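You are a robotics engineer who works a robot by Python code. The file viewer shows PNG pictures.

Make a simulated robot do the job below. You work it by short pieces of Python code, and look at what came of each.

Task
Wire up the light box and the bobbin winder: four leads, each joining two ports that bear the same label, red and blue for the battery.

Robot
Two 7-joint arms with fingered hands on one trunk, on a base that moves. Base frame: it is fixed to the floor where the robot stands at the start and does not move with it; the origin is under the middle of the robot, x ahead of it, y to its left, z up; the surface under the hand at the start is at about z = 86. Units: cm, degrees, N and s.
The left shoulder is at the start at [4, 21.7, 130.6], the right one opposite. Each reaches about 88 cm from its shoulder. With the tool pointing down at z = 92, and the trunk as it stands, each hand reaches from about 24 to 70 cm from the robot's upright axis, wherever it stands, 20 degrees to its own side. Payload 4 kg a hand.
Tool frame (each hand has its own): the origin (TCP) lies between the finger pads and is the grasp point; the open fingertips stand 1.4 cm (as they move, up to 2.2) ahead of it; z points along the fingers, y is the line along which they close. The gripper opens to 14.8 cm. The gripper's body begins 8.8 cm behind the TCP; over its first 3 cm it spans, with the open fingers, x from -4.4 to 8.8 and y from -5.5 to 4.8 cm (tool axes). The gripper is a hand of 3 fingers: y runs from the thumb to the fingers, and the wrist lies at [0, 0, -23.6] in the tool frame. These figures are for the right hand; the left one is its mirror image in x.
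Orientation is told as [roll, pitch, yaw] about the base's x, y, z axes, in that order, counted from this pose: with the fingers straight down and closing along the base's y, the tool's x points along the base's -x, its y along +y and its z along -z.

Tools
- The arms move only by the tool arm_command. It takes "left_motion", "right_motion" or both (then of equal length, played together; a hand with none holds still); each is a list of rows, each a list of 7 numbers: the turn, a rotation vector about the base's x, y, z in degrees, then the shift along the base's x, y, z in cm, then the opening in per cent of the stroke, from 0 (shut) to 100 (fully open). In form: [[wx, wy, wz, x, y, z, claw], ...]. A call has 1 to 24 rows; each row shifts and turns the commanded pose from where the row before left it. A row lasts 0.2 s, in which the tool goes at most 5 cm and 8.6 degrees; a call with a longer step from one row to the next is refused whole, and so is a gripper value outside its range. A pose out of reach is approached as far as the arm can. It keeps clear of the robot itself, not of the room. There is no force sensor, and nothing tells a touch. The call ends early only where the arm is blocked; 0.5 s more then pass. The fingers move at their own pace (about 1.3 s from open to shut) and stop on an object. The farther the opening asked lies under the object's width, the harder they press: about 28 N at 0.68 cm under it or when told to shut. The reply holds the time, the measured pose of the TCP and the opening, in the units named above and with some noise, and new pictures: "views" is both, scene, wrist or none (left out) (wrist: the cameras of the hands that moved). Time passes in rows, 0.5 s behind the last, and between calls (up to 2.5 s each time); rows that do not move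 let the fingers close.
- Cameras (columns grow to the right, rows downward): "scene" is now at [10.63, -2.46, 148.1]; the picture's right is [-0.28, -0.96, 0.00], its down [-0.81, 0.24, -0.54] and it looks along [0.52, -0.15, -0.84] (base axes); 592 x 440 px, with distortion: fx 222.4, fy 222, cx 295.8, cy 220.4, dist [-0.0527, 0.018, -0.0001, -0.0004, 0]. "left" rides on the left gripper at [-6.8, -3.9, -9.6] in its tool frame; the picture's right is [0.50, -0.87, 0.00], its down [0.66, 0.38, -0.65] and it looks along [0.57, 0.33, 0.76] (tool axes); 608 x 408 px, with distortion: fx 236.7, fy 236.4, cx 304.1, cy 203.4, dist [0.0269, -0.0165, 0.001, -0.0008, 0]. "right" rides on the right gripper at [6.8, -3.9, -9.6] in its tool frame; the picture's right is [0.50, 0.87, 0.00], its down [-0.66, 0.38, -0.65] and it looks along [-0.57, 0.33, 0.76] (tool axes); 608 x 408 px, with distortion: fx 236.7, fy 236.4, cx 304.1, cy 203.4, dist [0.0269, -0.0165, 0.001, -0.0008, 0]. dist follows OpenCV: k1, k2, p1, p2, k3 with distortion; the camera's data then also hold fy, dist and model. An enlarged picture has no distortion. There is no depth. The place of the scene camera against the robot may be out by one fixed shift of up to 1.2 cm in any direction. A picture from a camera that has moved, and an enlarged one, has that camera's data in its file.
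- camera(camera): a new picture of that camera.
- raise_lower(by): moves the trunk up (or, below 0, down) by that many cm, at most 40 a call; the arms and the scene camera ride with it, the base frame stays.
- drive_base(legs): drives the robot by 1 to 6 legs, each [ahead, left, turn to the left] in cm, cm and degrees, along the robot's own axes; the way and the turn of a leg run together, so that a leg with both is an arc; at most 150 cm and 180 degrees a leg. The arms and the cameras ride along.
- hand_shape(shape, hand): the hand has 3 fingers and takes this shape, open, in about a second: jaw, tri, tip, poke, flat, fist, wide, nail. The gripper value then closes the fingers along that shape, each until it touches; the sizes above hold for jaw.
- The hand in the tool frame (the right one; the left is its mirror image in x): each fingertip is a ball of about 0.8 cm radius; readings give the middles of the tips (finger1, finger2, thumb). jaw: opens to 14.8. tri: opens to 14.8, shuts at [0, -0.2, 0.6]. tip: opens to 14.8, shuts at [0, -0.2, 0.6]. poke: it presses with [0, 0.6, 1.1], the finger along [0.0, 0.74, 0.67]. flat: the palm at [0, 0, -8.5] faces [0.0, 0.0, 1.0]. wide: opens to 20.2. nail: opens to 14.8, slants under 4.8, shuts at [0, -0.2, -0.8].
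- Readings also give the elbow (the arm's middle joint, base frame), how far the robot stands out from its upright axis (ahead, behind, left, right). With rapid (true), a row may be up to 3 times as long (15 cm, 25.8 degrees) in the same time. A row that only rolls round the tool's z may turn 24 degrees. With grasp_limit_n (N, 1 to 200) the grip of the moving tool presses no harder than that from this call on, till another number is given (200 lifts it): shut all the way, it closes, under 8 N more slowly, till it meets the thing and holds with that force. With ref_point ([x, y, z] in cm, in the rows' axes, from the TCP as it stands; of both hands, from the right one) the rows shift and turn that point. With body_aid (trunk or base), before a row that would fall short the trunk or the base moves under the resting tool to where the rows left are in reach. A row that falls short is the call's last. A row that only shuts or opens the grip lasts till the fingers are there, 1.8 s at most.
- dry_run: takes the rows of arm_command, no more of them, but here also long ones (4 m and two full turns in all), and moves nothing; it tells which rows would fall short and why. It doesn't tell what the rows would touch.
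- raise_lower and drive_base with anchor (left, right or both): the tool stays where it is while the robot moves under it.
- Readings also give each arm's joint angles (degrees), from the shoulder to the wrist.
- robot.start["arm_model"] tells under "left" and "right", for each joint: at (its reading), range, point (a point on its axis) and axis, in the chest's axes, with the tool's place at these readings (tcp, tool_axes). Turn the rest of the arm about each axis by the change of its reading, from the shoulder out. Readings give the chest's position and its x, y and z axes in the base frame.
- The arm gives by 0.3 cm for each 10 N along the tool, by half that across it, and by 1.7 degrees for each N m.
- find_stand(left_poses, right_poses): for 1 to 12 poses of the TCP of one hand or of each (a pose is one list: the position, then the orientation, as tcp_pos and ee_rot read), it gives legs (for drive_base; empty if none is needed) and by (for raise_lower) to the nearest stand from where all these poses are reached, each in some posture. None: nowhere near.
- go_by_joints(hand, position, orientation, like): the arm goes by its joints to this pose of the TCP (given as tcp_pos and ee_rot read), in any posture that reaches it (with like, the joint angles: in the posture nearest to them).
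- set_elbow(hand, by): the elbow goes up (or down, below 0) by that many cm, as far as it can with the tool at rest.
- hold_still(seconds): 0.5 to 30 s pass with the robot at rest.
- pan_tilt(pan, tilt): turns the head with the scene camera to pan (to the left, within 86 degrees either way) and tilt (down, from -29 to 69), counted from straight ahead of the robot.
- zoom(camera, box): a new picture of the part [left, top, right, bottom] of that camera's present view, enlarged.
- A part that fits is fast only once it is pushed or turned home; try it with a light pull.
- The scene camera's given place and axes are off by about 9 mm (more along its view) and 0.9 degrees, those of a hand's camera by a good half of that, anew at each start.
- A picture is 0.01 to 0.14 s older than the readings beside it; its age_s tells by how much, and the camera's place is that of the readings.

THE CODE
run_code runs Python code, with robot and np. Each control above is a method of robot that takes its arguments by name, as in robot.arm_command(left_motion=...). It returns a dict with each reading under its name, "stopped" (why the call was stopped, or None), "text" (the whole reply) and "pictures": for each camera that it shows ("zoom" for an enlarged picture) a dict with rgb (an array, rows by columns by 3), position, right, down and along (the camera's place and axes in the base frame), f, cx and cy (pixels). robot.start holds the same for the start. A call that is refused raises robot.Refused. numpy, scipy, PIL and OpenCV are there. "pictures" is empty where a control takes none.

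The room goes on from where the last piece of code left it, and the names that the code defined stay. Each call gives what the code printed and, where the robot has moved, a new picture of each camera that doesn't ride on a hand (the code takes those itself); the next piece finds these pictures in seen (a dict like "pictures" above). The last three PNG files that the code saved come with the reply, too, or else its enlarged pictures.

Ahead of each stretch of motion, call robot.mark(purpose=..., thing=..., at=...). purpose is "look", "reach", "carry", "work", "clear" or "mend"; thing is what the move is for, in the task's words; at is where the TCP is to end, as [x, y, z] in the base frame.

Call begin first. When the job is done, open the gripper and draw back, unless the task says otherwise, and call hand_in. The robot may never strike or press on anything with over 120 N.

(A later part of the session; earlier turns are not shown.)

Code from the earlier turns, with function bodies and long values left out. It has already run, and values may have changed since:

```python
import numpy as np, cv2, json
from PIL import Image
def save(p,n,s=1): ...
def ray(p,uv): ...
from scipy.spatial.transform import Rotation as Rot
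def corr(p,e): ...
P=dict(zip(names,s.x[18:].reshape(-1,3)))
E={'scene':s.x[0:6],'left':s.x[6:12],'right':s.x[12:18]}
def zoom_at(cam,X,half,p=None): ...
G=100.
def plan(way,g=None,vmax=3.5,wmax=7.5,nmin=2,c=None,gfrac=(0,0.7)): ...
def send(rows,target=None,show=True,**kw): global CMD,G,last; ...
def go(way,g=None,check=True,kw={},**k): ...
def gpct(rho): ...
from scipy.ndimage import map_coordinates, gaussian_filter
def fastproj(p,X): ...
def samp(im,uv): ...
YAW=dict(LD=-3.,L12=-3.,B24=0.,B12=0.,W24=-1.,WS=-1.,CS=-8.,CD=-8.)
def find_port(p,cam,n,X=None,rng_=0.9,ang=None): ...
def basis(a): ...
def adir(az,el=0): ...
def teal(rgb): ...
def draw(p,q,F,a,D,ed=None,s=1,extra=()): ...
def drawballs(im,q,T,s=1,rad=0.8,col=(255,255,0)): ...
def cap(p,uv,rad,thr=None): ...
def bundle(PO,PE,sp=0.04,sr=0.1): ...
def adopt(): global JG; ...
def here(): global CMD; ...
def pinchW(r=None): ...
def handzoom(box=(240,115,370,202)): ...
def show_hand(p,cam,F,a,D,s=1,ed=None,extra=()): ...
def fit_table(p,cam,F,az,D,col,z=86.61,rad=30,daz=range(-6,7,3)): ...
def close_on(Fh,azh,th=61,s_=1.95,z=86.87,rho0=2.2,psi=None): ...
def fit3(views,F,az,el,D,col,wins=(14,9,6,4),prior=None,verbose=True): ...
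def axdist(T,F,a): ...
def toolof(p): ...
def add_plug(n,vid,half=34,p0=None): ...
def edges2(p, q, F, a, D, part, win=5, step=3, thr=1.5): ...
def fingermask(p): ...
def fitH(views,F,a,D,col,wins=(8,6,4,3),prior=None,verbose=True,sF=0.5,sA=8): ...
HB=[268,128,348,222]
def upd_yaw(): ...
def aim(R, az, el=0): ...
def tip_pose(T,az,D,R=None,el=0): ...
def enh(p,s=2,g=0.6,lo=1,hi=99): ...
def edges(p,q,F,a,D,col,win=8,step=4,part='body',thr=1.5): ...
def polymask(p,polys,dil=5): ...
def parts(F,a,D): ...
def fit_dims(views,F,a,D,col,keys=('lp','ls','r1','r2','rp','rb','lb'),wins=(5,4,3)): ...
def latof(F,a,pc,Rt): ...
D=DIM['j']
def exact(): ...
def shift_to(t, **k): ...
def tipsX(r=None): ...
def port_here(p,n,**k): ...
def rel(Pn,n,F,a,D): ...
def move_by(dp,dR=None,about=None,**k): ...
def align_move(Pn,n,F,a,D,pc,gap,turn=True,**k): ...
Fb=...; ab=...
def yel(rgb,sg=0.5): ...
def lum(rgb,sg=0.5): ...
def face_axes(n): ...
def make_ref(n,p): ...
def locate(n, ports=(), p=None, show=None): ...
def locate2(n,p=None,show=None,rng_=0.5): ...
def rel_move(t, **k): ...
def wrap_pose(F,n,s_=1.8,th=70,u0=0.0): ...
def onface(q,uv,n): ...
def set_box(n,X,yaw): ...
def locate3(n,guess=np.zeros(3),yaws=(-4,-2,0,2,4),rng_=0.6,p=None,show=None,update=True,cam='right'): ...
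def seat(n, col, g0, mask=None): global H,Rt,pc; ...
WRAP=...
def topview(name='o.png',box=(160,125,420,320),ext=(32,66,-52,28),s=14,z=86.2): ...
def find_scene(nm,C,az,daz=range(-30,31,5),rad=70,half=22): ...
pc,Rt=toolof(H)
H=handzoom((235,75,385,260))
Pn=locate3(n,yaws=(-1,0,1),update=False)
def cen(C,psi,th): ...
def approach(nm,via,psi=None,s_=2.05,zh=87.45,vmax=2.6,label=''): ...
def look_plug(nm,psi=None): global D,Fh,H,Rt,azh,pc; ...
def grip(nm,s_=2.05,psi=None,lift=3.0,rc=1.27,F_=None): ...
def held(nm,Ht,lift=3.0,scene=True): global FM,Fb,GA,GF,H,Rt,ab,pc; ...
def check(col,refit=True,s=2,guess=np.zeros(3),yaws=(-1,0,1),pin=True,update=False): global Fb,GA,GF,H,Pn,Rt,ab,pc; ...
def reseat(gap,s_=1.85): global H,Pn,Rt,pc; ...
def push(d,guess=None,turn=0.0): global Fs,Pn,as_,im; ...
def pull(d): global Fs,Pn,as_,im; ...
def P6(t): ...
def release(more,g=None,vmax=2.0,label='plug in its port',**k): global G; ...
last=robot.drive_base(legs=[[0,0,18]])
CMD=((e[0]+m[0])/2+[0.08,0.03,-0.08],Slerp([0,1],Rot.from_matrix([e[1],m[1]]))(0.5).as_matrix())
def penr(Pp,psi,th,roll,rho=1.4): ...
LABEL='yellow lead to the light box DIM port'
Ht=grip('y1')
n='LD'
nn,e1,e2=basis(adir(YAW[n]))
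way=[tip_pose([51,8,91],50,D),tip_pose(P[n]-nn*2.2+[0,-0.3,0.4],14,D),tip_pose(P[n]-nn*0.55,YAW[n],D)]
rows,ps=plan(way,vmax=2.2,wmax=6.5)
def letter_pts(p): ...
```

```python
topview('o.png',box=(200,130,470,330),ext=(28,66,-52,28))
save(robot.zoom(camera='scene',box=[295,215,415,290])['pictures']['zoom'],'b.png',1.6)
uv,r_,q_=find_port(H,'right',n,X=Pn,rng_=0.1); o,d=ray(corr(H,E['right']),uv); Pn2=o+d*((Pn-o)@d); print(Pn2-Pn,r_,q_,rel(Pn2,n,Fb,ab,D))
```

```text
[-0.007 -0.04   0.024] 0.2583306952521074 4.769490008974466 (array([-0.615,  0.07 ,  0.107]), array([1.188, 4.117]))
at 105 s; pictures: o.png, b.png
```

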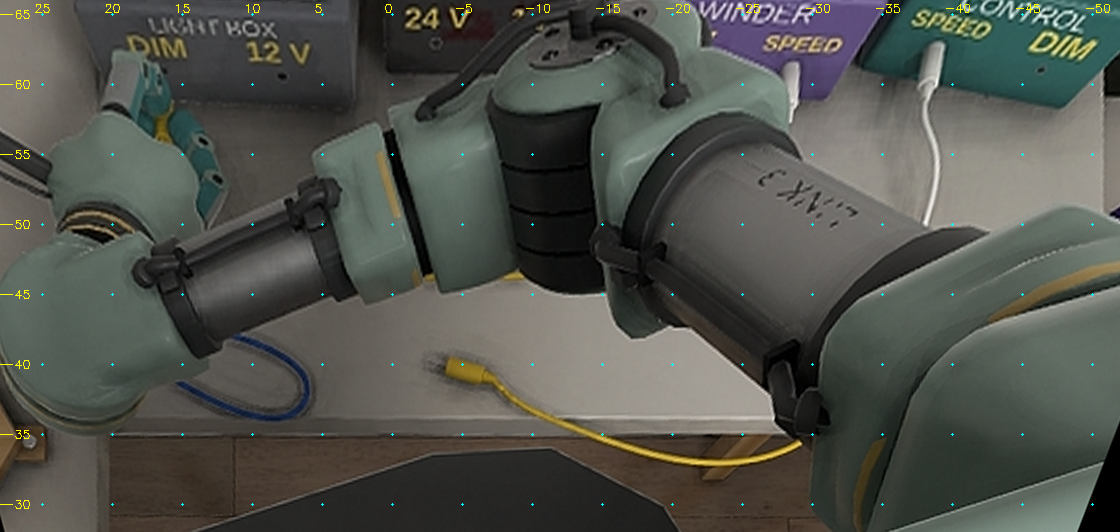

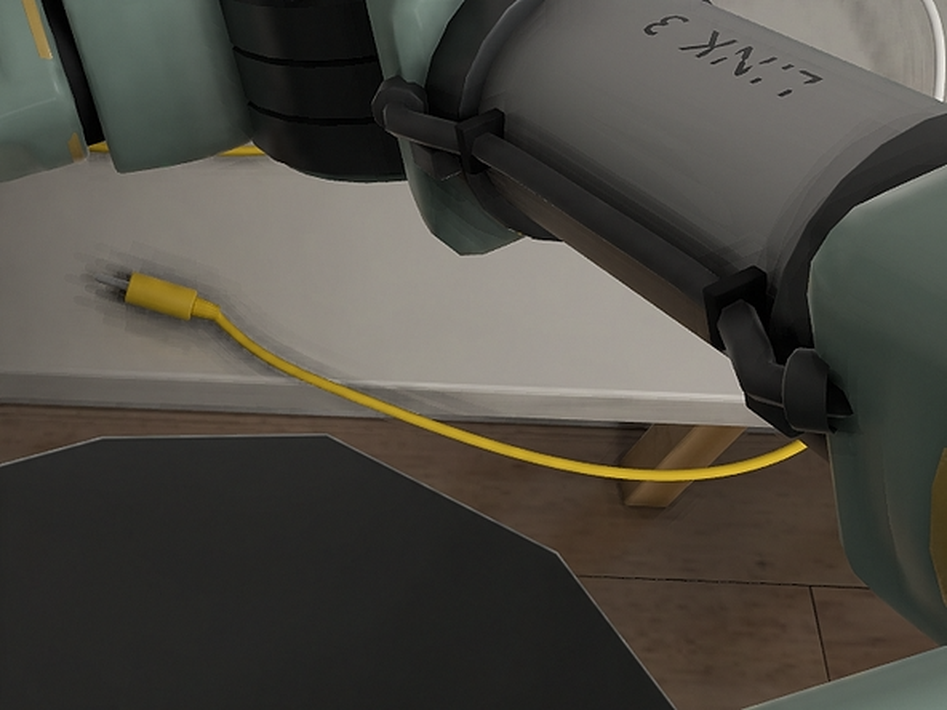

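```python
_check=check
def check(col,ring=True,**k):
    global Pn
    r=_check(col,**k)
    if ring:
        uv,r_,q_=find_port(H,'right',n,X=Pn,rng_=0.08,ang=RANG); o,d=ray(corr(H,E['right']),uv); P2=o+d*((Pn-o)@d)
        ok=q_>2 and np.linalg.norm(P2-Pn)<0.09
        if ok: Pn=P2
        r=rel(Pn,n,Fb,ab,D); print('ring',ok,round(r_,3),round(q_,1),'->',*r)
    return r
RANG=None
align_move(Pn2,n,Fb,ab,D,pc,0.2,turn=True,vmax=0.25,wmax=1.4,nmin=3)
check('y');
```

```text
t 106.4 stopped None pos [54.89 15.84 90.21] rot [39.0, 47.1, -136.8] w 1.22 tips [[0.8, 0.43, 0.36], [-0.96, 0.9, 0.57], [0.01, -1.35, 0.46]] q [54.2, 4.2, -94.6, 85.5, 135.2, 125.3, -56.8]
   err [ 0.007  0.011 -0.026] [-0.186 -0.23   0.185]
locate LD [58.564 15.597 88.984] yaw -2.59 pts 275 med 0.007
moved in hand [ 0.058 -0.044 -0.011] [ 0.769 -1.903  0.05 ] 159
tip (ahead,left,up), axis (left,up): [-0.138  0.133  0.085] [2.266 0.145]
ring True 0.263 3.0 -> [-0.131  0.17   0.065] [2.266 0.145]
at 106 s; pictures: scene, a.png
```

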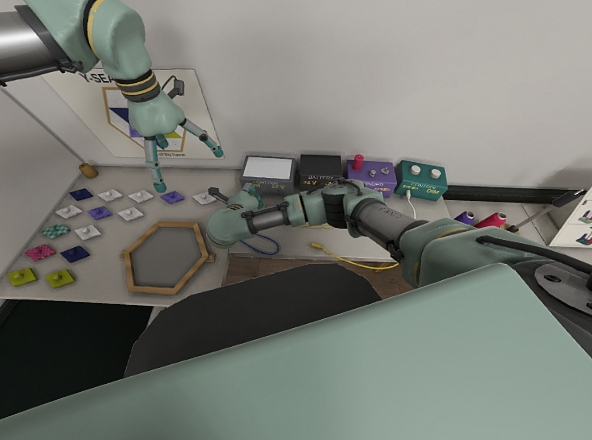

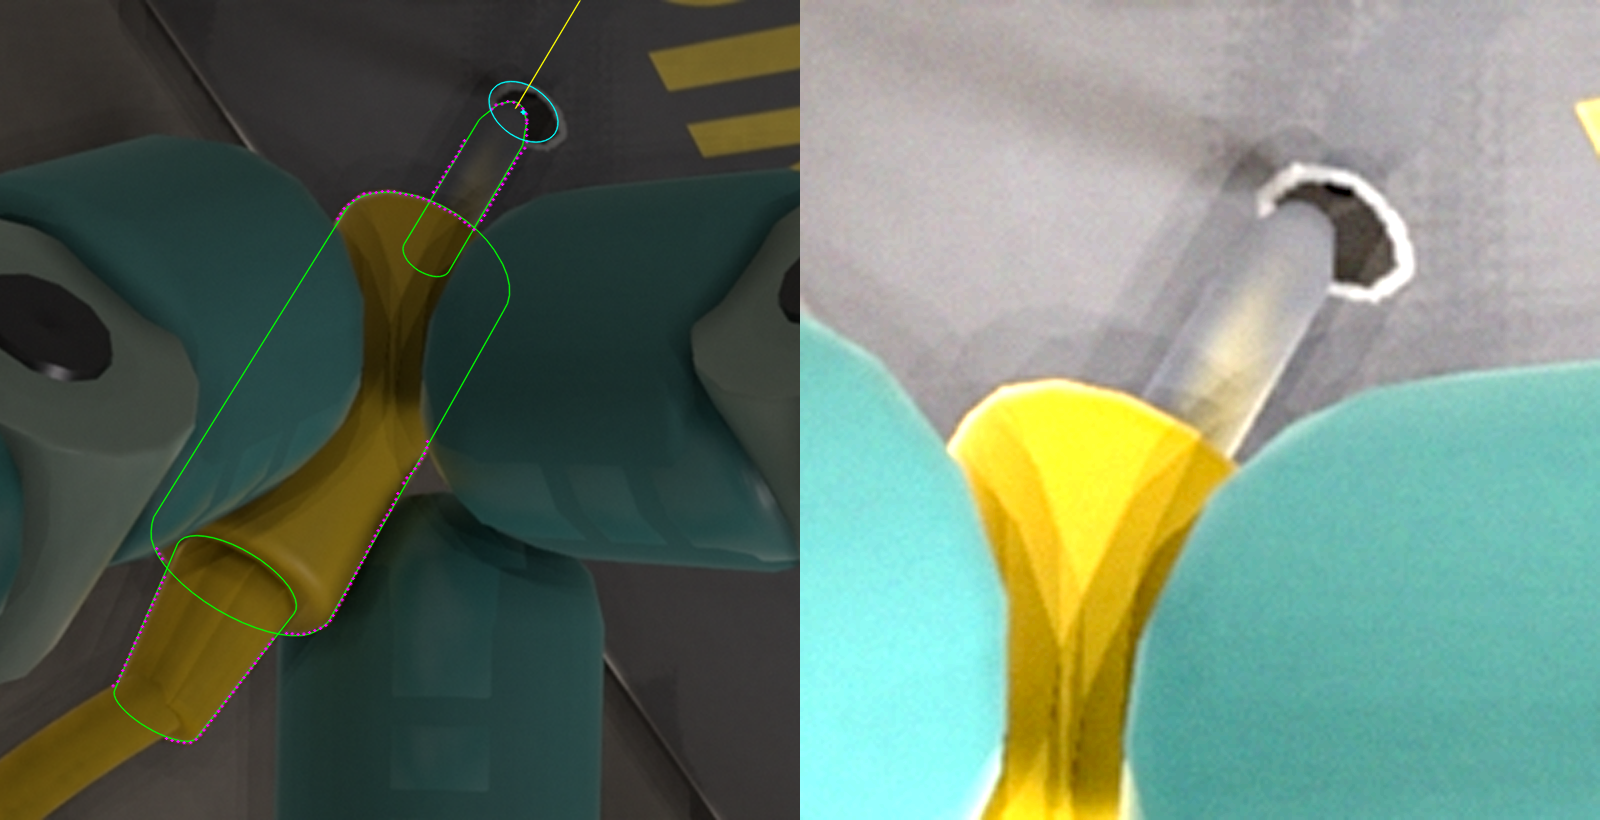

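```python
align_move(Pn,n,Fb,ab,D,pc,0.12,turn=True,vmax=0.25,wmax=1.2,nmin=2)
RANG=np.linspace(-60,170,40)
check('y');
```

```text
t 107.2 stopped None pos [54.92 15.8  90.17] rot [39.0, 47.0, -138.9] w 1.22 tips [[0.8, 0.43, 0.36], [-0.96, 0.9, 0.57], [0.01, -1.35, 0.46]] q [54.4, 3.0, -94.5, 83.7, 135.0, 127.2, -56.9]
   err [ 0.027 -0.002 -0.01 ] [-0.269 -0.292  0.351]
locate LD [58.614 15.499 88.974] yaw -2.77 pts 259 med 0.007
moved in hand [ 0.049 -0.029 -0.009] [ 0.751 -1.433 -0.123] 159
tip (ahead,left,up), axis (left,up): [-0.089  0.027  0.045] [1.624 0.062]
ring True 0.257 4.0 -> [-0.085  0.064  0.023] [1.624 0.062]
at 107 s; pictures: scene, a.png
```

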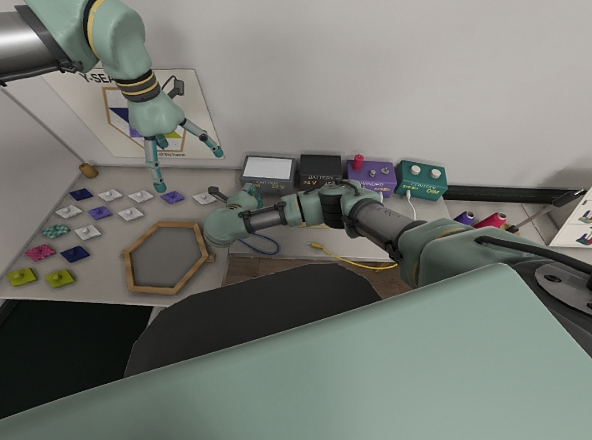

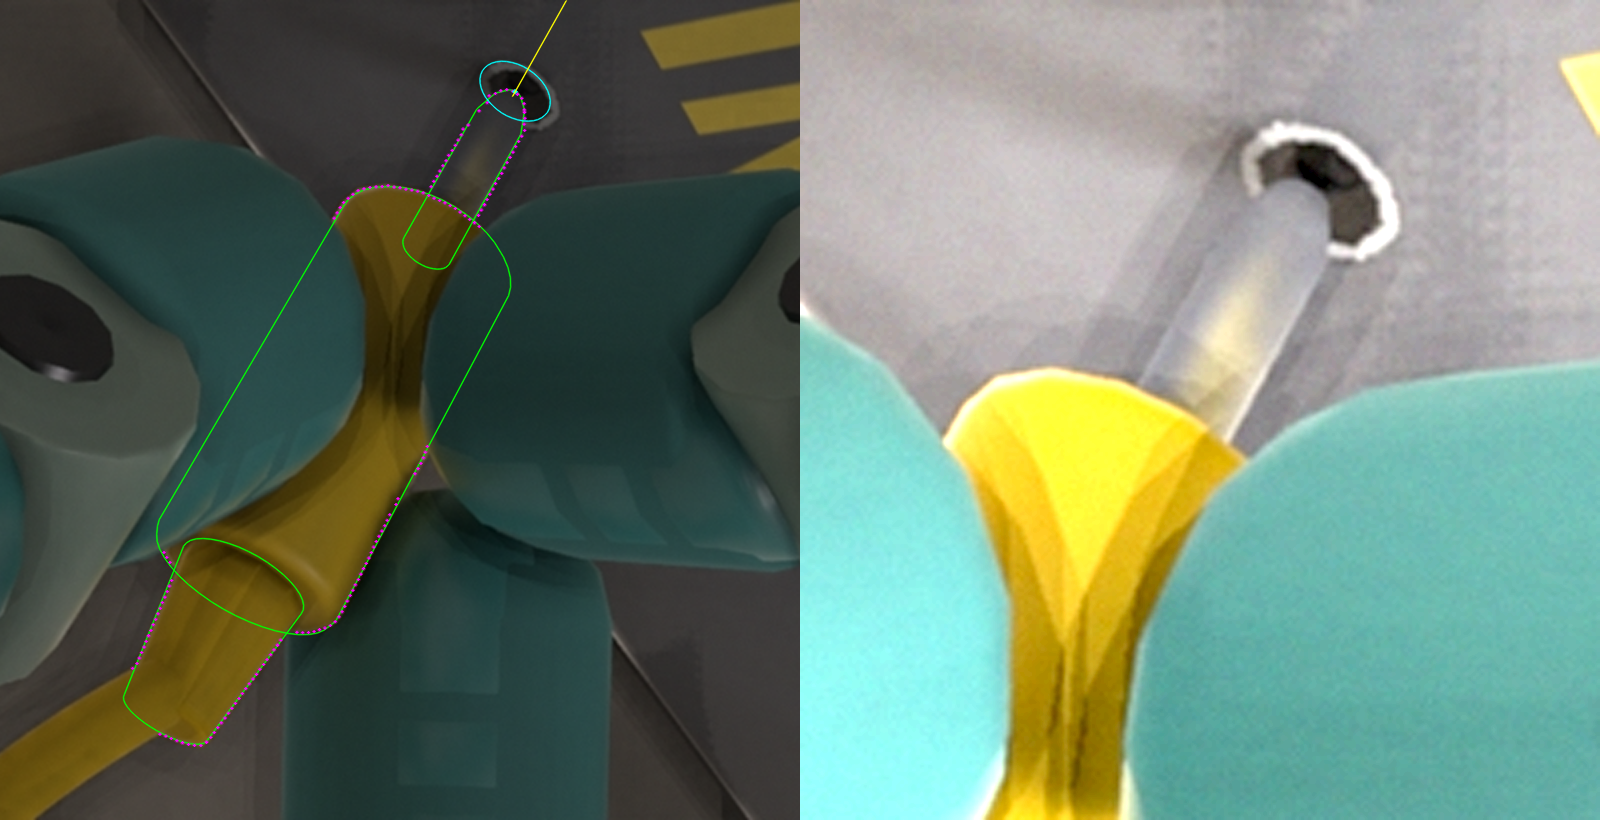

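```python
robot.mark(purpose='work',thing='yellow lead into the light box DIM port',at=[float(v) for v in CMD[0]+nn*1.5])
steps=[nn*0.1-e1*0.1-e2*0.03,nn*0.25,nn*0.25,nn*0.22]
send([[0,0,0]+[float(v) for v in s_]+[G] for s_ in steps],(CMD[0]+sum(steps),CMD[1]))
check('y',pin=False,ring=False);
```

```text
t 108.5 stopped None pos [55.67 15.71 90.14] rot [39.1, 47.0, -139.0] w 1.1 tips [[0.75, 0.36, 0.37], [-0.88, 0.61, 0.55], [0.03, -1.16, 0.49]] q [54.9, 3.3, -94.7, 82.7, 136.9, 125.1, -55.5]
   err [-0.038  0.045 -0.01 ] [-0.321 -0.336  0.178]
locate LD [58.521 15.502 88.862] yaw -2.59 pts 288 med 0.008
moved in hand [-0.024 -0.249  0.159] [ 1.507 -5.526 -0.082] 22
tip (ahead,left,up), axis (left,up): [ 0.791  0.243 -0.243] [ 7.145 -1.198]
at 109 s; pictures: scene, a.png
```

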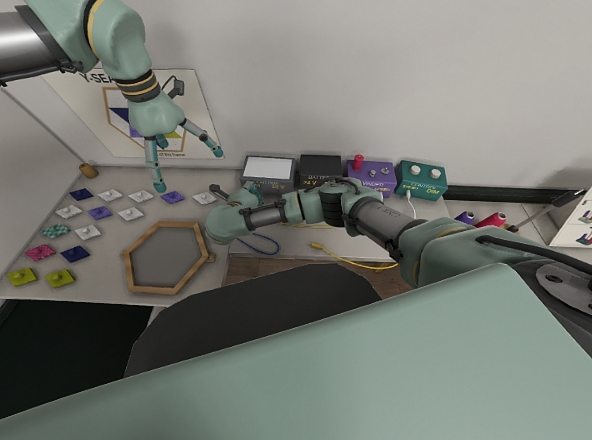

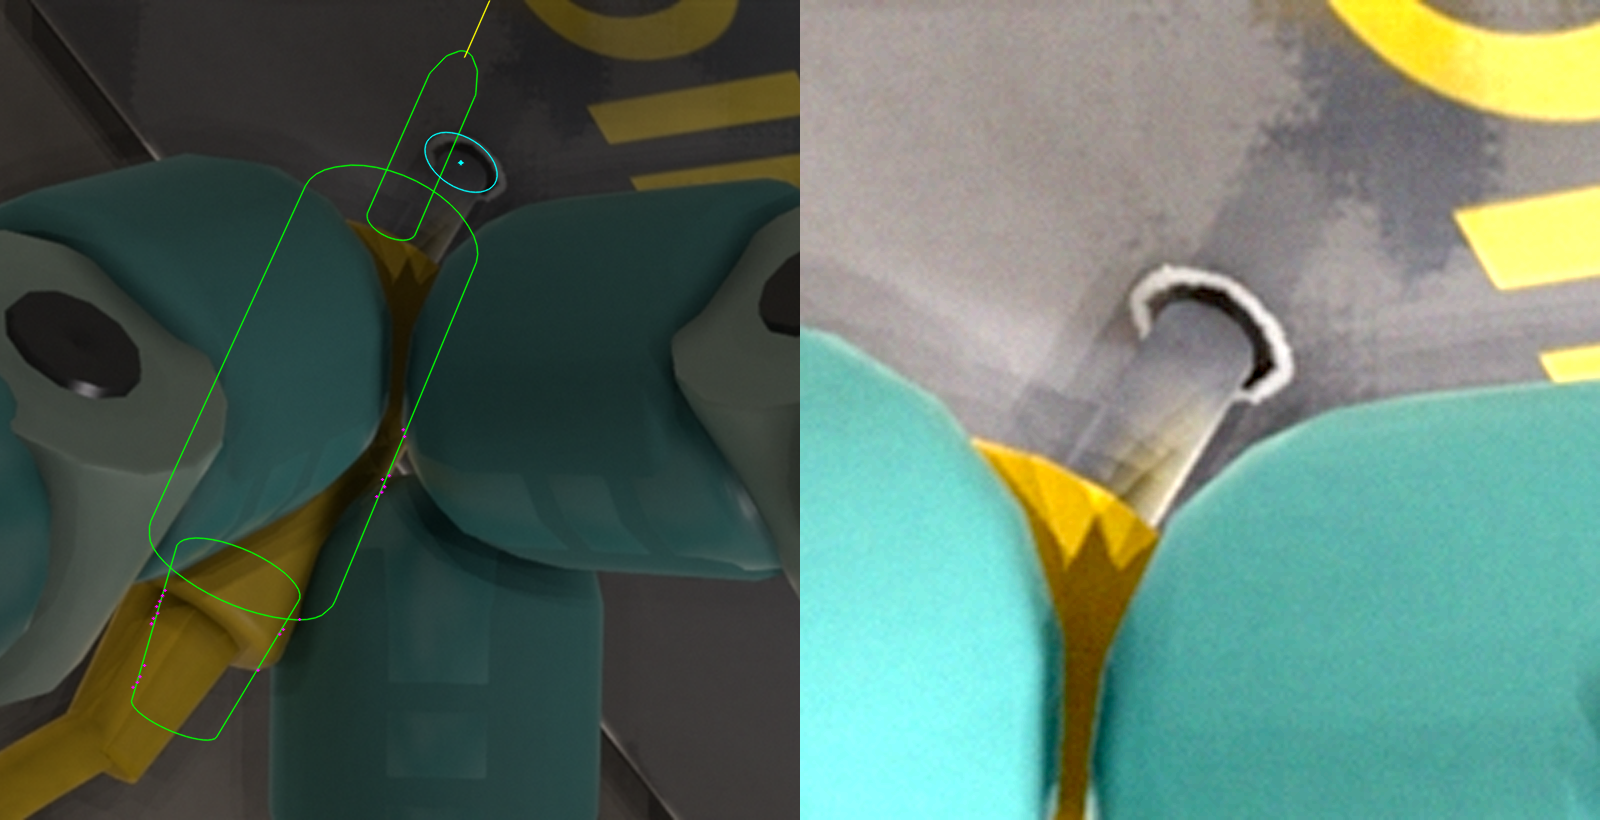

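```python
def newmask(p):
    m=teal(p['rgb']); yy,xx=np.mgrid[:m.shape[0],:m.shape[1]]; m[(yy>262)&(xx>232)&(xx<400)&(yy>235+(xx-290)*0.75)]=0
    return cv2.dilate(m,np.ones((5,5),np.uint8))
H['fm']=newmask(H); q=corr(H,E['right'])
Pn2=Pn+np.array([-0.005,-0.038,0.022]); best=None
for g in (0.8,0.9,1.0,1.1):
    for el in (3,6,9):
        a=adir(YAW[n],el); F,a,eds=fitH([(H,'right')],Pn2-a*g,a,dict(D,lp=g),'y',wins=(12,8,5,3),sF=0.2,sA=5,prior=lambda F,a:np.tile(np.cross(Pn2-F,a)/0.05,3),verbose=False)
        if best is None or len(eds[0])>best[0]: best=(len(eds[0]),F,a,eds)
_,F,a,eds=best; print(best[0],rel(Pn2,n,F,a,D)); print(axdist(np.array(last['right_fingertips'])@Rt.T+pc,F,a))
Image.fromarray(draw(H,q,F,a,D,eds[0],2,extra=fastproj(q,Pn2))).save('a.png'); Fb,ab=F,a
```

```text
113 (array([0.454, 0.09 , 0.158]), array([ 6.622, 11.192]))
[[-0.857  0.087  2.014  2.016]
 [-1.791 -0.834  0.999  1.302]
 [-1.533  1.136  0.88   1.437]]
at 109 s; pictures: a.png
```

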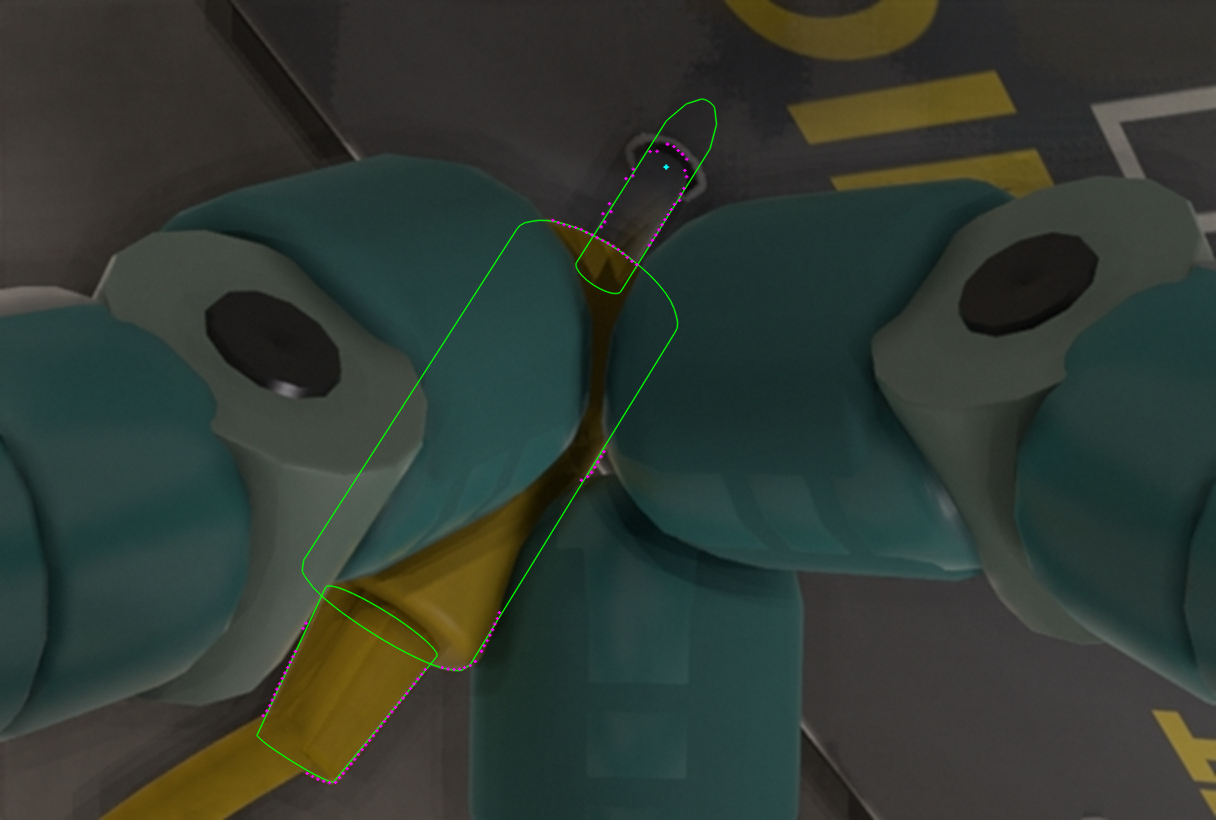

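```python
import inspect
Hn=handzoom(HB); S1=zoom_at('scene',P['LD']-np.array([2,0,0]),30); Sf=robot.camera(camera='scene')['pictures']['scene']; Hf=robot.camera(camera='right')['pictures']['right']
Image.fromarray(Hn['rgb']).save('a.png'); Image.fromarray(S1['rgb']).save('b.png')
Image.fromarray(np.hstack([cv2.resize(Sf['rgb'],(888,660)),cv2.resize(Hf['rgb'],(983,660))])).save('c.png')
print(Pn2,Fb,ab,pc)
```

```text
[58.516 15.464 88.884] [57.604 15.434 88.769] [0.978 0.07  0.195] [55.611 15.456 90.07 ]
at 109 s; pictures: a.png, b.png, c.png
```

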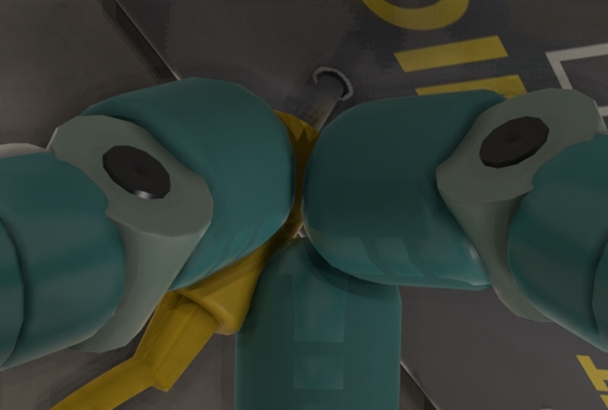

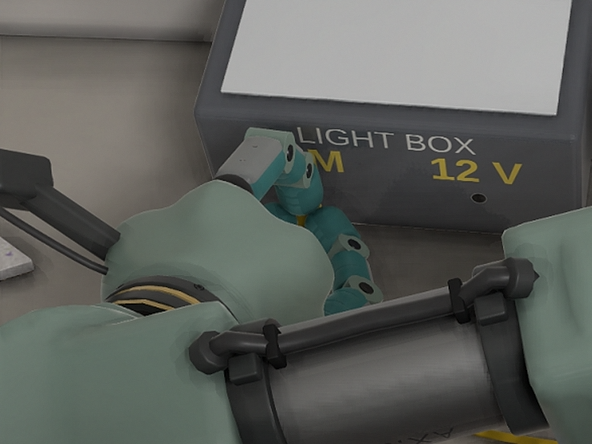

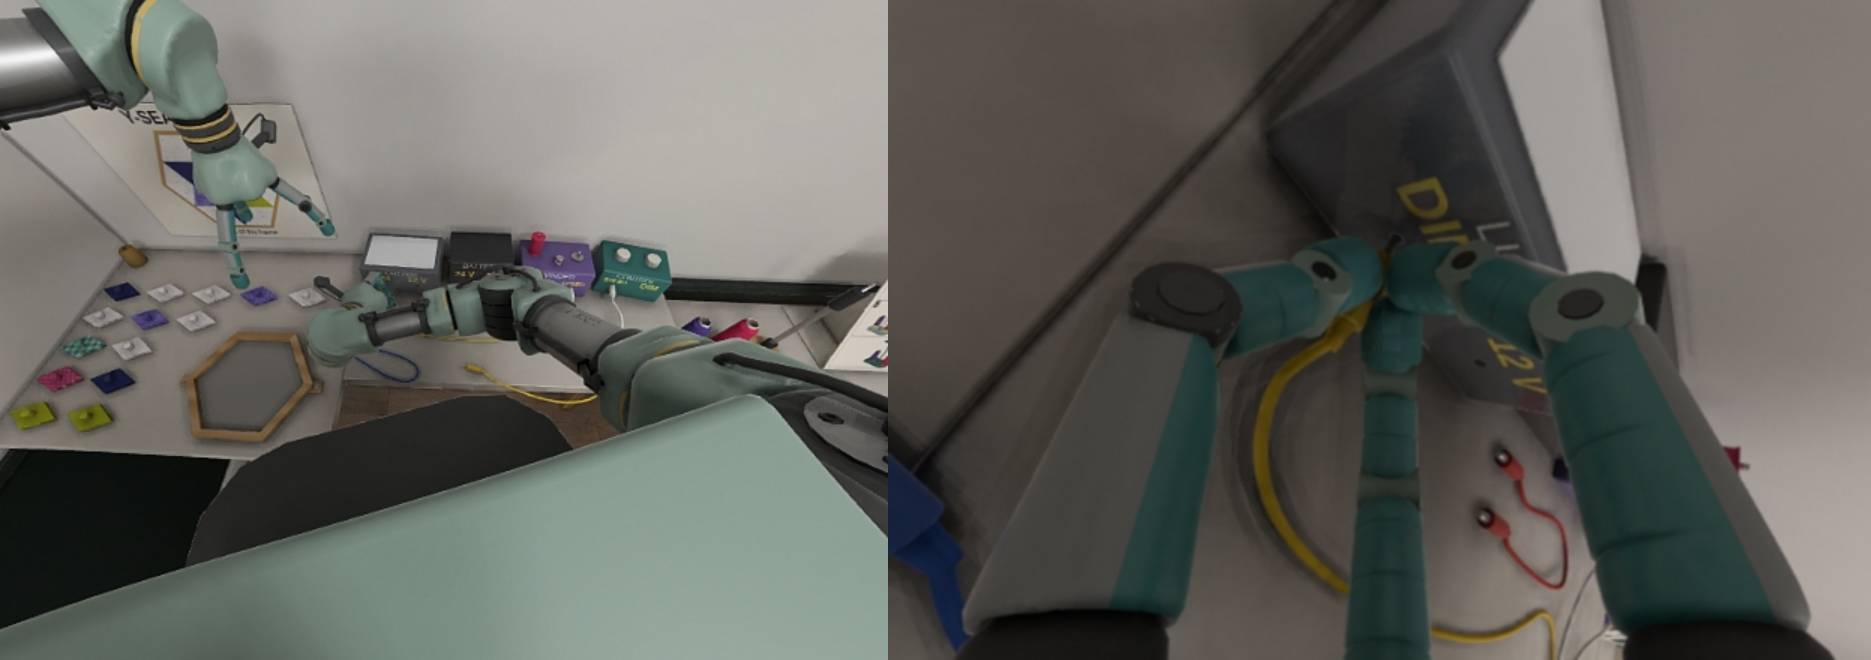

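```python
Pn=Pn2.copy(); nn,e1,e2=basis(adir(YAW[n]))
c=Fb-1.8*ab; t=cen(c+[0,0.05,0.0],YAW[n],70); tg=(CMD[0]+t[0]-pc,t[1]@Rt.T@CMD[1])
print(c,tg[0]-CMD[0],np.degrees(Rot.from_matrix(tg[1]@CMD[1].T).as_rotvec()))
rows,ps=plan([tg],g=gpct(2.0),vmax=0.5,wmax=4,gfrac=(-1,0)); rows=[[0,0,0,0,0,0,gpct(2.0)]]+rows
tx=robot.dry_run(right_motion=rows)['text']; print(len(rows),tx[:300])
if 'every row' in tx:
    robot.mark(purpose='mend',thing='yellow plug that slipped in the fingers at the light box DIM port',at=[float(v) for v in tg[0]])
    send(rows,tg)
    Hn=handzoom(HB); Image.fromarray(Hn['rgb']).save('a.png')
```

```text
[55.843 15.308 88.417] [-0.331 -0.072 -1.448] [ -0.53  -12.063   4.21 ]
7 every row is in reach
right fingertips at the last pose, as now bent (base frame): [[55.9, 15.5, 89.3], [55.6, 14.6, 88.1], [55.6, 16.5, 88.0]]
t 111.3 stopped None pos [55.33 15.63 88.78] rot [53.3, 54.8, -123.6] w 2.37 tips [[1.64, 0.97, 0.55], [-1.73, 1.03, 0.62], [-0.06, -2.07, 0.61]] q [51.2, 2.9, -101.4, 79.1, 124.2, 122.8, -49.6]
   err [-0.047  0.037  0.078] [ 0.097 -0.119  0.263]
at 111 s; pictures: scene, a.png
```

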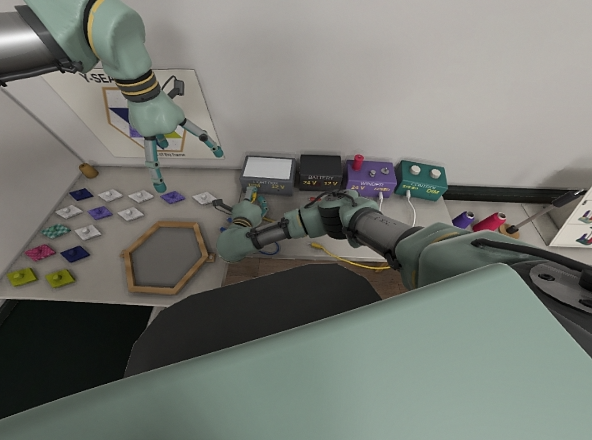

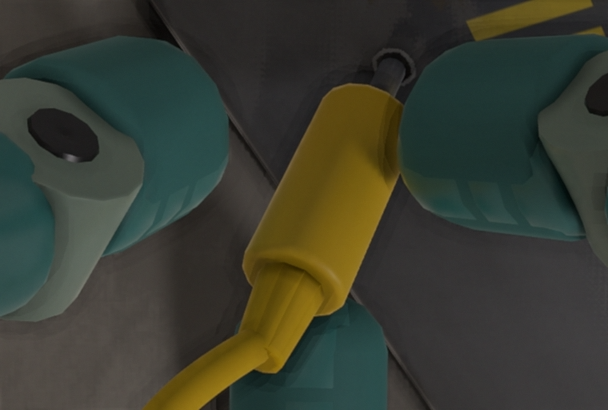

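```python
Pn=locate3(n,yaws=(-1,0,1),update=False)
H=handzoom(HB); pc,Rt=toolof(H); q=corr(H,E['right'])
uv,r_,q_=find_port(H,'right',n,X=Pn,rng_=0.1,ang=RANG); o,d=ray(q,uv); P2=o+d*((Pn-o)@d); print(Pn,P2,r_,q_)
if q_>2 and np.linalg.norm(P2-Pn)<0.12: Pn=P2
nn,e1,e2=basis(adir(YAW[n]))
def pinprior(F,a):
    # the axis passes through the port's mouth
    v=np.cross(Pn-F,a); return np.tile([v@e1/0.04,v@e2/0.04],4)
a0=adir(YAW[n]+4,7); Fb,ab,eds=fitH([(H,'right')],Pn-a0*0.9,a0,dict(D,lp=0.8),'y',wins=(14,9,6,4,3),sF=0.3,sA=6,prior=pinprior)
print(rel(Pn,n,Fb,ab,D),(Pn-Fb)@nn); T=np.array(last['right_fingertips'])@Rt.T+pc; print(axdist(T,Fb,ab)); print(axdist((pc+Rt@[0,0,.6])[None],Fb,ab))
Image.fromarray(draw(H,q,Fb,ab,D,eds[0],2,extra=fastproj(q,Pn))).save('a.png')
```

```text
locate LD [58.61  15.523 88.923] yaw -2.53 pts 301 med 0.005
[58.61  15.523 88.923] [58.606 15.491 88.95 ] 0.26155106815583495 2.4100127030865677
fit [57.616 15.499 88.853  0.619  5.451] [{'body': (112, 0.23), 'pin': (7, 2.05), 'rel': (17, 0.45)}] sd [0.024 0.011 0.012 0.641 0.593]
(array([0.402, 0.042, 0.036]), array([3.255, 5.443])) 0.9889291089944261
[[-0.945 -0.167  1.56   1.569]
 [-2.229 -1.83  -1.077  2.123]
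 [-2.083  1.688 -1.16   2.048]]
[[-1.722 -0.1   -0.179  0.205]]
at 111 s; pictures: a.png
```

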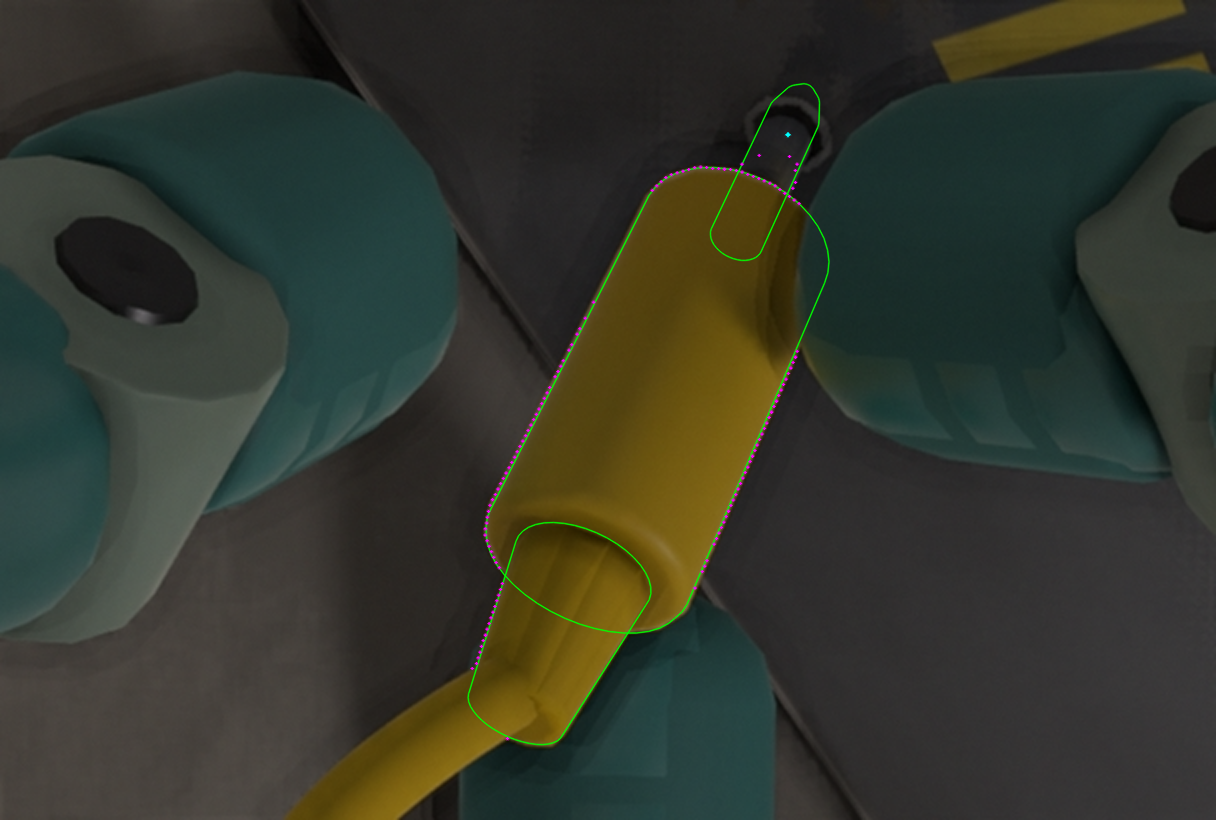

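```python
dp=e1*0.15+e2*0.27-nn*0.05
t=(CMD[0]+dp,CMD[1])
robot.mark(purpose='work',thing='yellow plug into the light box DIM port',at=[float(v) for v in t[0]+nn*1.2])
send([[0,0,0,*[float(v) for v in dp],gpct(1.75)],[0,0,0,0,0,0,0.]],t,grasp_limit_n=15)
Pn=locate3(n,yaws=(-1,0,1),update=False)
H=handzoom(HB); pc,Rt=toolof(H); q=corr(H,E['right']); H['fm']=polymask(H,WRAP,5)
a0=adir(YAW[n]+1,2); Fb,ab,eds=fitH([(H,'right')],Pn-a0*1.0,a0,dict(D,lp=0.3),'y',wins=(12,9,6,4,3),sF=0.3,sA=5,prior=pinprior)
print(rel(Pn,n,Fb,ab,D),(Pn-Fb)@nn); T=np.array(last['right_fingertips'])@Rt.T+pc; print(axdist(T,Fb,ab)); print(axdist((pc+Rt@[0,0,.6])[None],Pn,nn))
Image.fromarray(draw(H,q,Fb,ab,D,eds[0],2,extra=fastproj(q,Pn))).save('a.png')
```

```text
t 112.6 stopped None pos [55.39 15.61 88.9 ] rot [53.5, 54.9, -123.4] w 1.16 tips [[1.05, 0.63, 0.49], [-1.09, 0.64, 0.5], [0.02, -1.1, 0.5]] q [51.4, 2.8, -101.3, 79.3, 124.1, 123.1, -50.0]
   err [ 0.056 -0.135 -0.072] [ 0.116 -0.27   0.3  ]
locate LD [58.565 15.606 88.936] yaw -2.42 pts 291 med 0.007
fit [57.445 15.639 88.918 -2.22   1.61 ] [{'body': (75, 0.29), 'pin': (0, 0), 'rel': (37, 0.59)}] sd [0.018 0.01  0.012 0.313 0.379]
(array([ 0.279, -0.008,  0.022]), array([0.433, 1.61 ])) 1.1205881843441055
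[[-1.138 -0.178  1.073  1.088]
 [-1.818 -1.241 -0.655  1.403]
 [-1.769  0.82  -0.557  0.991]]
[[-2.603 -0.178 -0.165  0.242]]
at 113 s; pictures: scene, a.png
```

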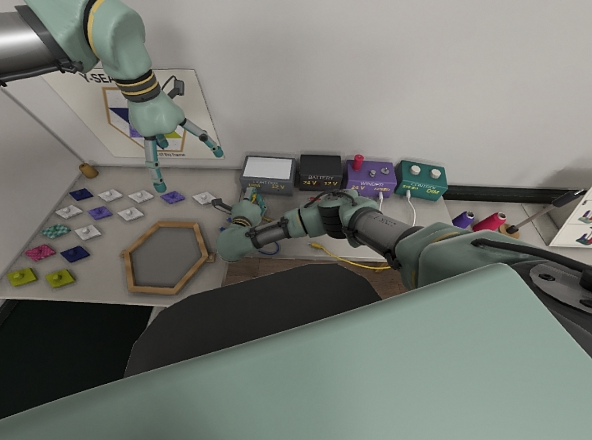

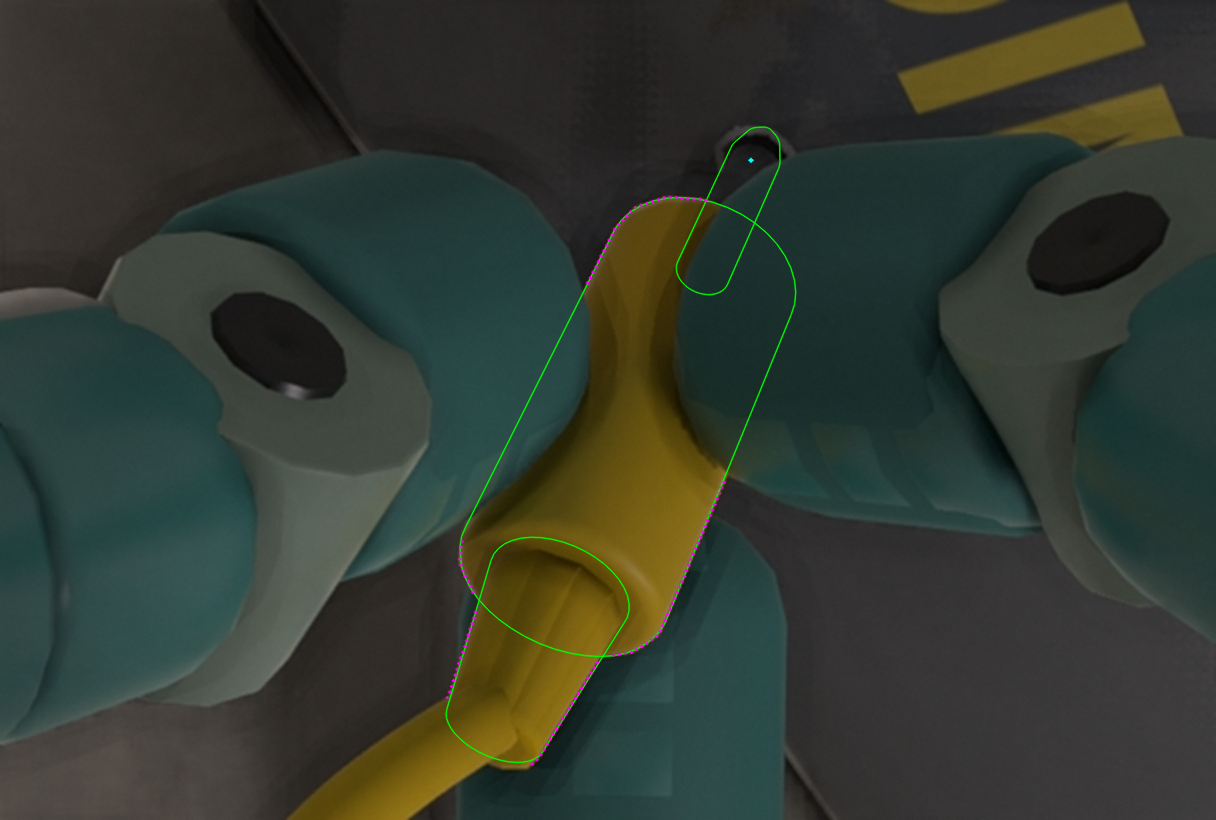

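```python
Zs=[robot.zoom(camera='right',box=[290,130,366,181])['pictures']['zoom'] for i in range(4)]
av=np.mean([z['rgb'].astype(float) for z in Zs],0); cr=av[20:260,220:520]
cr=np.clip((cr/70)**0.8*255,0,255).astype(np.uint8); Image.fromarray(cv2.resize(cr,None,fx=4,fy=4,interpolation=cv2.INTER_CUBIC)).save('a.png')
S1=zoom_at('scene',P['LD']-np.array([2,0,0]),20); Image.fromarray(cv2.resize(S1['rgb'],None,fx=2,fy=2,interpolation=cv2.INTER_CUBIC)).save('b.png')
```

```text
at 113 s; pictures: a.png, b.png
```

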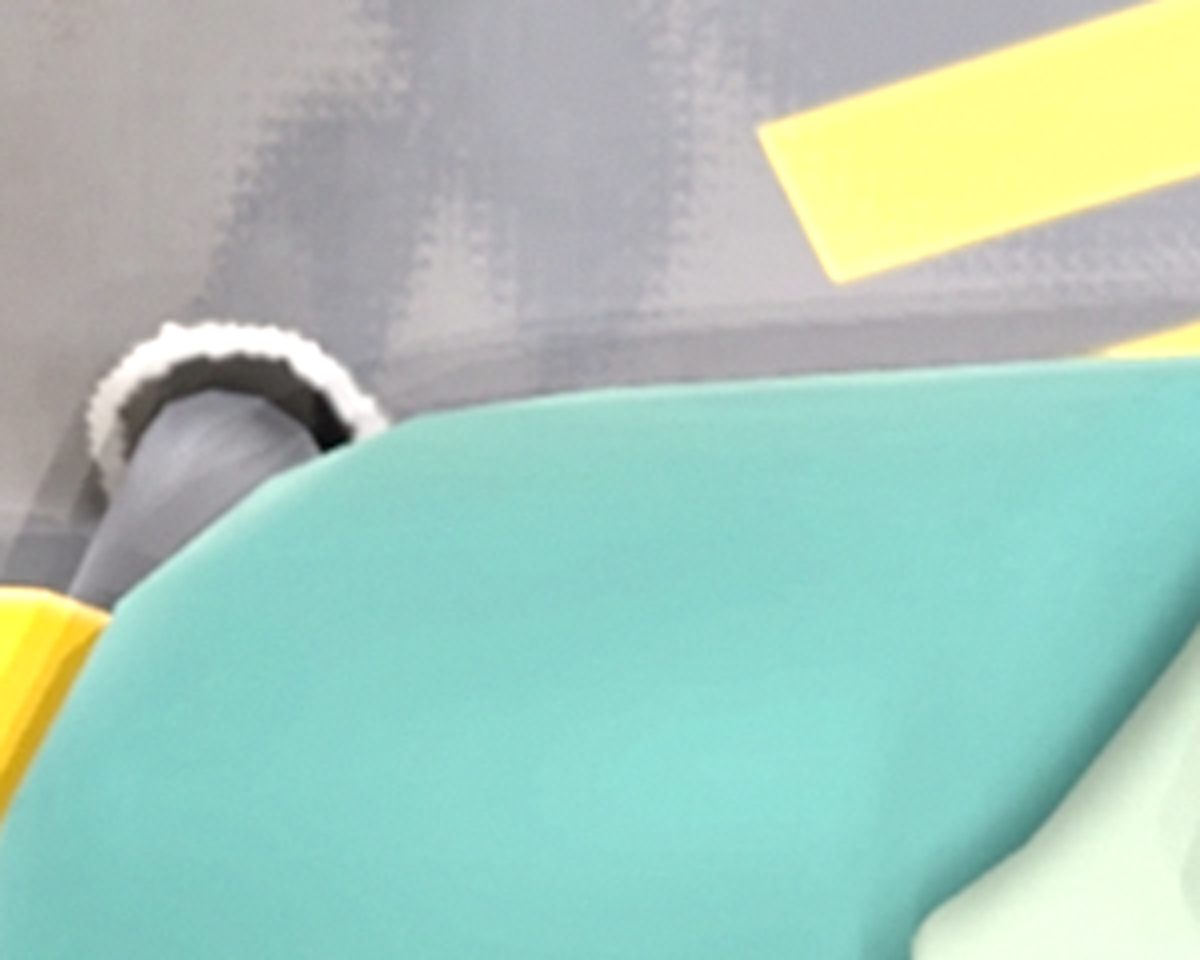

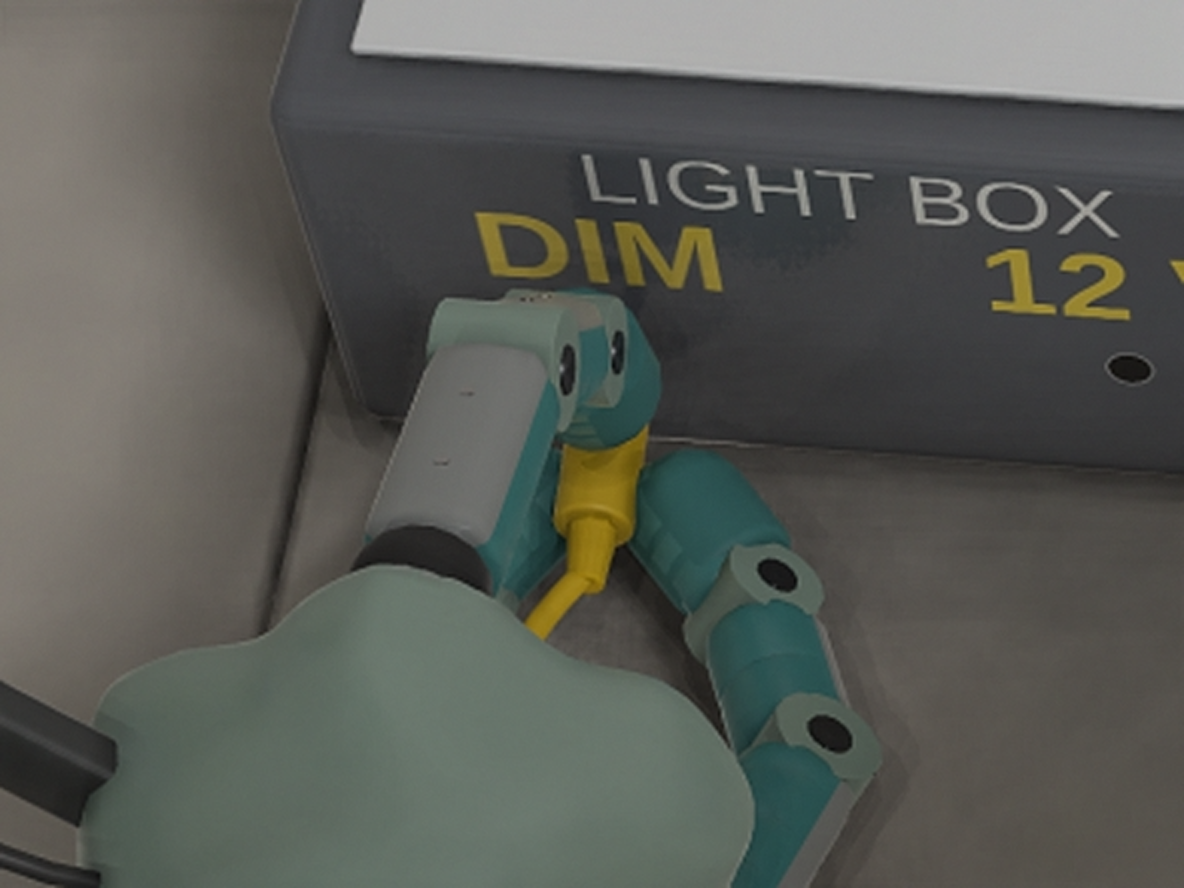

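```python
move_dummy=None
push(1.45,guess=0.1)
```

```text
t 114.4 stopped None pos [56.26 15.88 89.09] rot [53.5, 54.7, -123.4] w 1.17 tips [[1.01, 0.6, 0.55], [-1.2, 0.6, 0.41], [0.02, -1.1, 0.5]] q [51.3, 2.9, -100.0, 77.8, 125.5, 120.0, -49.2]
   err [-0.523  0.202  0.118] [-0.051 -0.16   0.3  ]
locate LD [58.571 15.535 88.791] yaw -2.58 pts 258 med 0.006
gap 0.432 off [0. 0.] axis [-0.1  2.4] edges 110
lag 0.53 hand yaw -2.4 box moved [ 0.02 -0.15  0.  ]
at 114 s; pictures: scene, a.png
```

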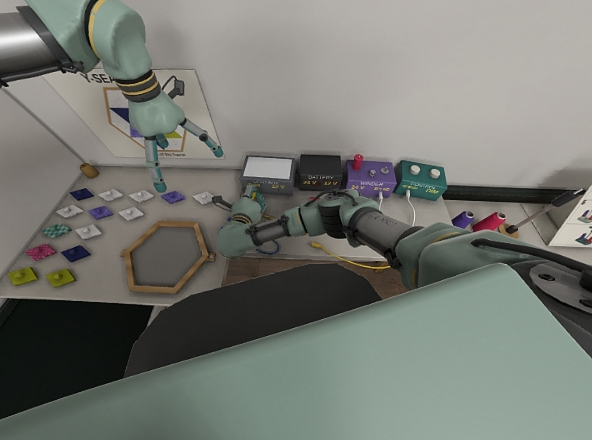

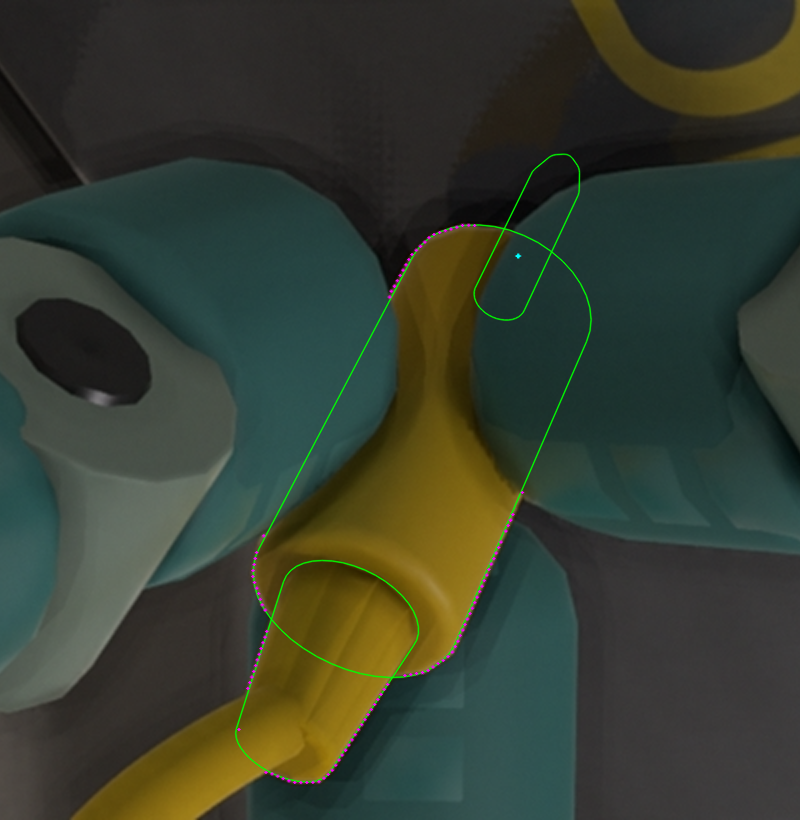

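```python
push(0.55,guess=0.1)
```

```text
t 115.1 stopped None pos [56.78 15.94 89.22] rot [53.6, 54.9, -123.4] w 1.18 tips [[1.01, 0.6, 0.55], [-1.2, 0.6, 0.41], [0.02, -1.1, 0.5]] q [51.3, 2.9, -99.3, 76.9, 126.1, 118.4, -48.6]
   err [-0.552  0.287  0.248] [ 0.084 -0.318  0.218]
locate LD [58.718 15.439 88.892] yaw -3.09 pts 217 med 0.007
gap 0.015 off [0.01 0.04] axis [-0.5  1.6] edges 115
lag 0.56 hand yaw -2.4 box moved [ 0.17 -0.24  0.  ]
at 115 s; pictures: scene, a.png
```

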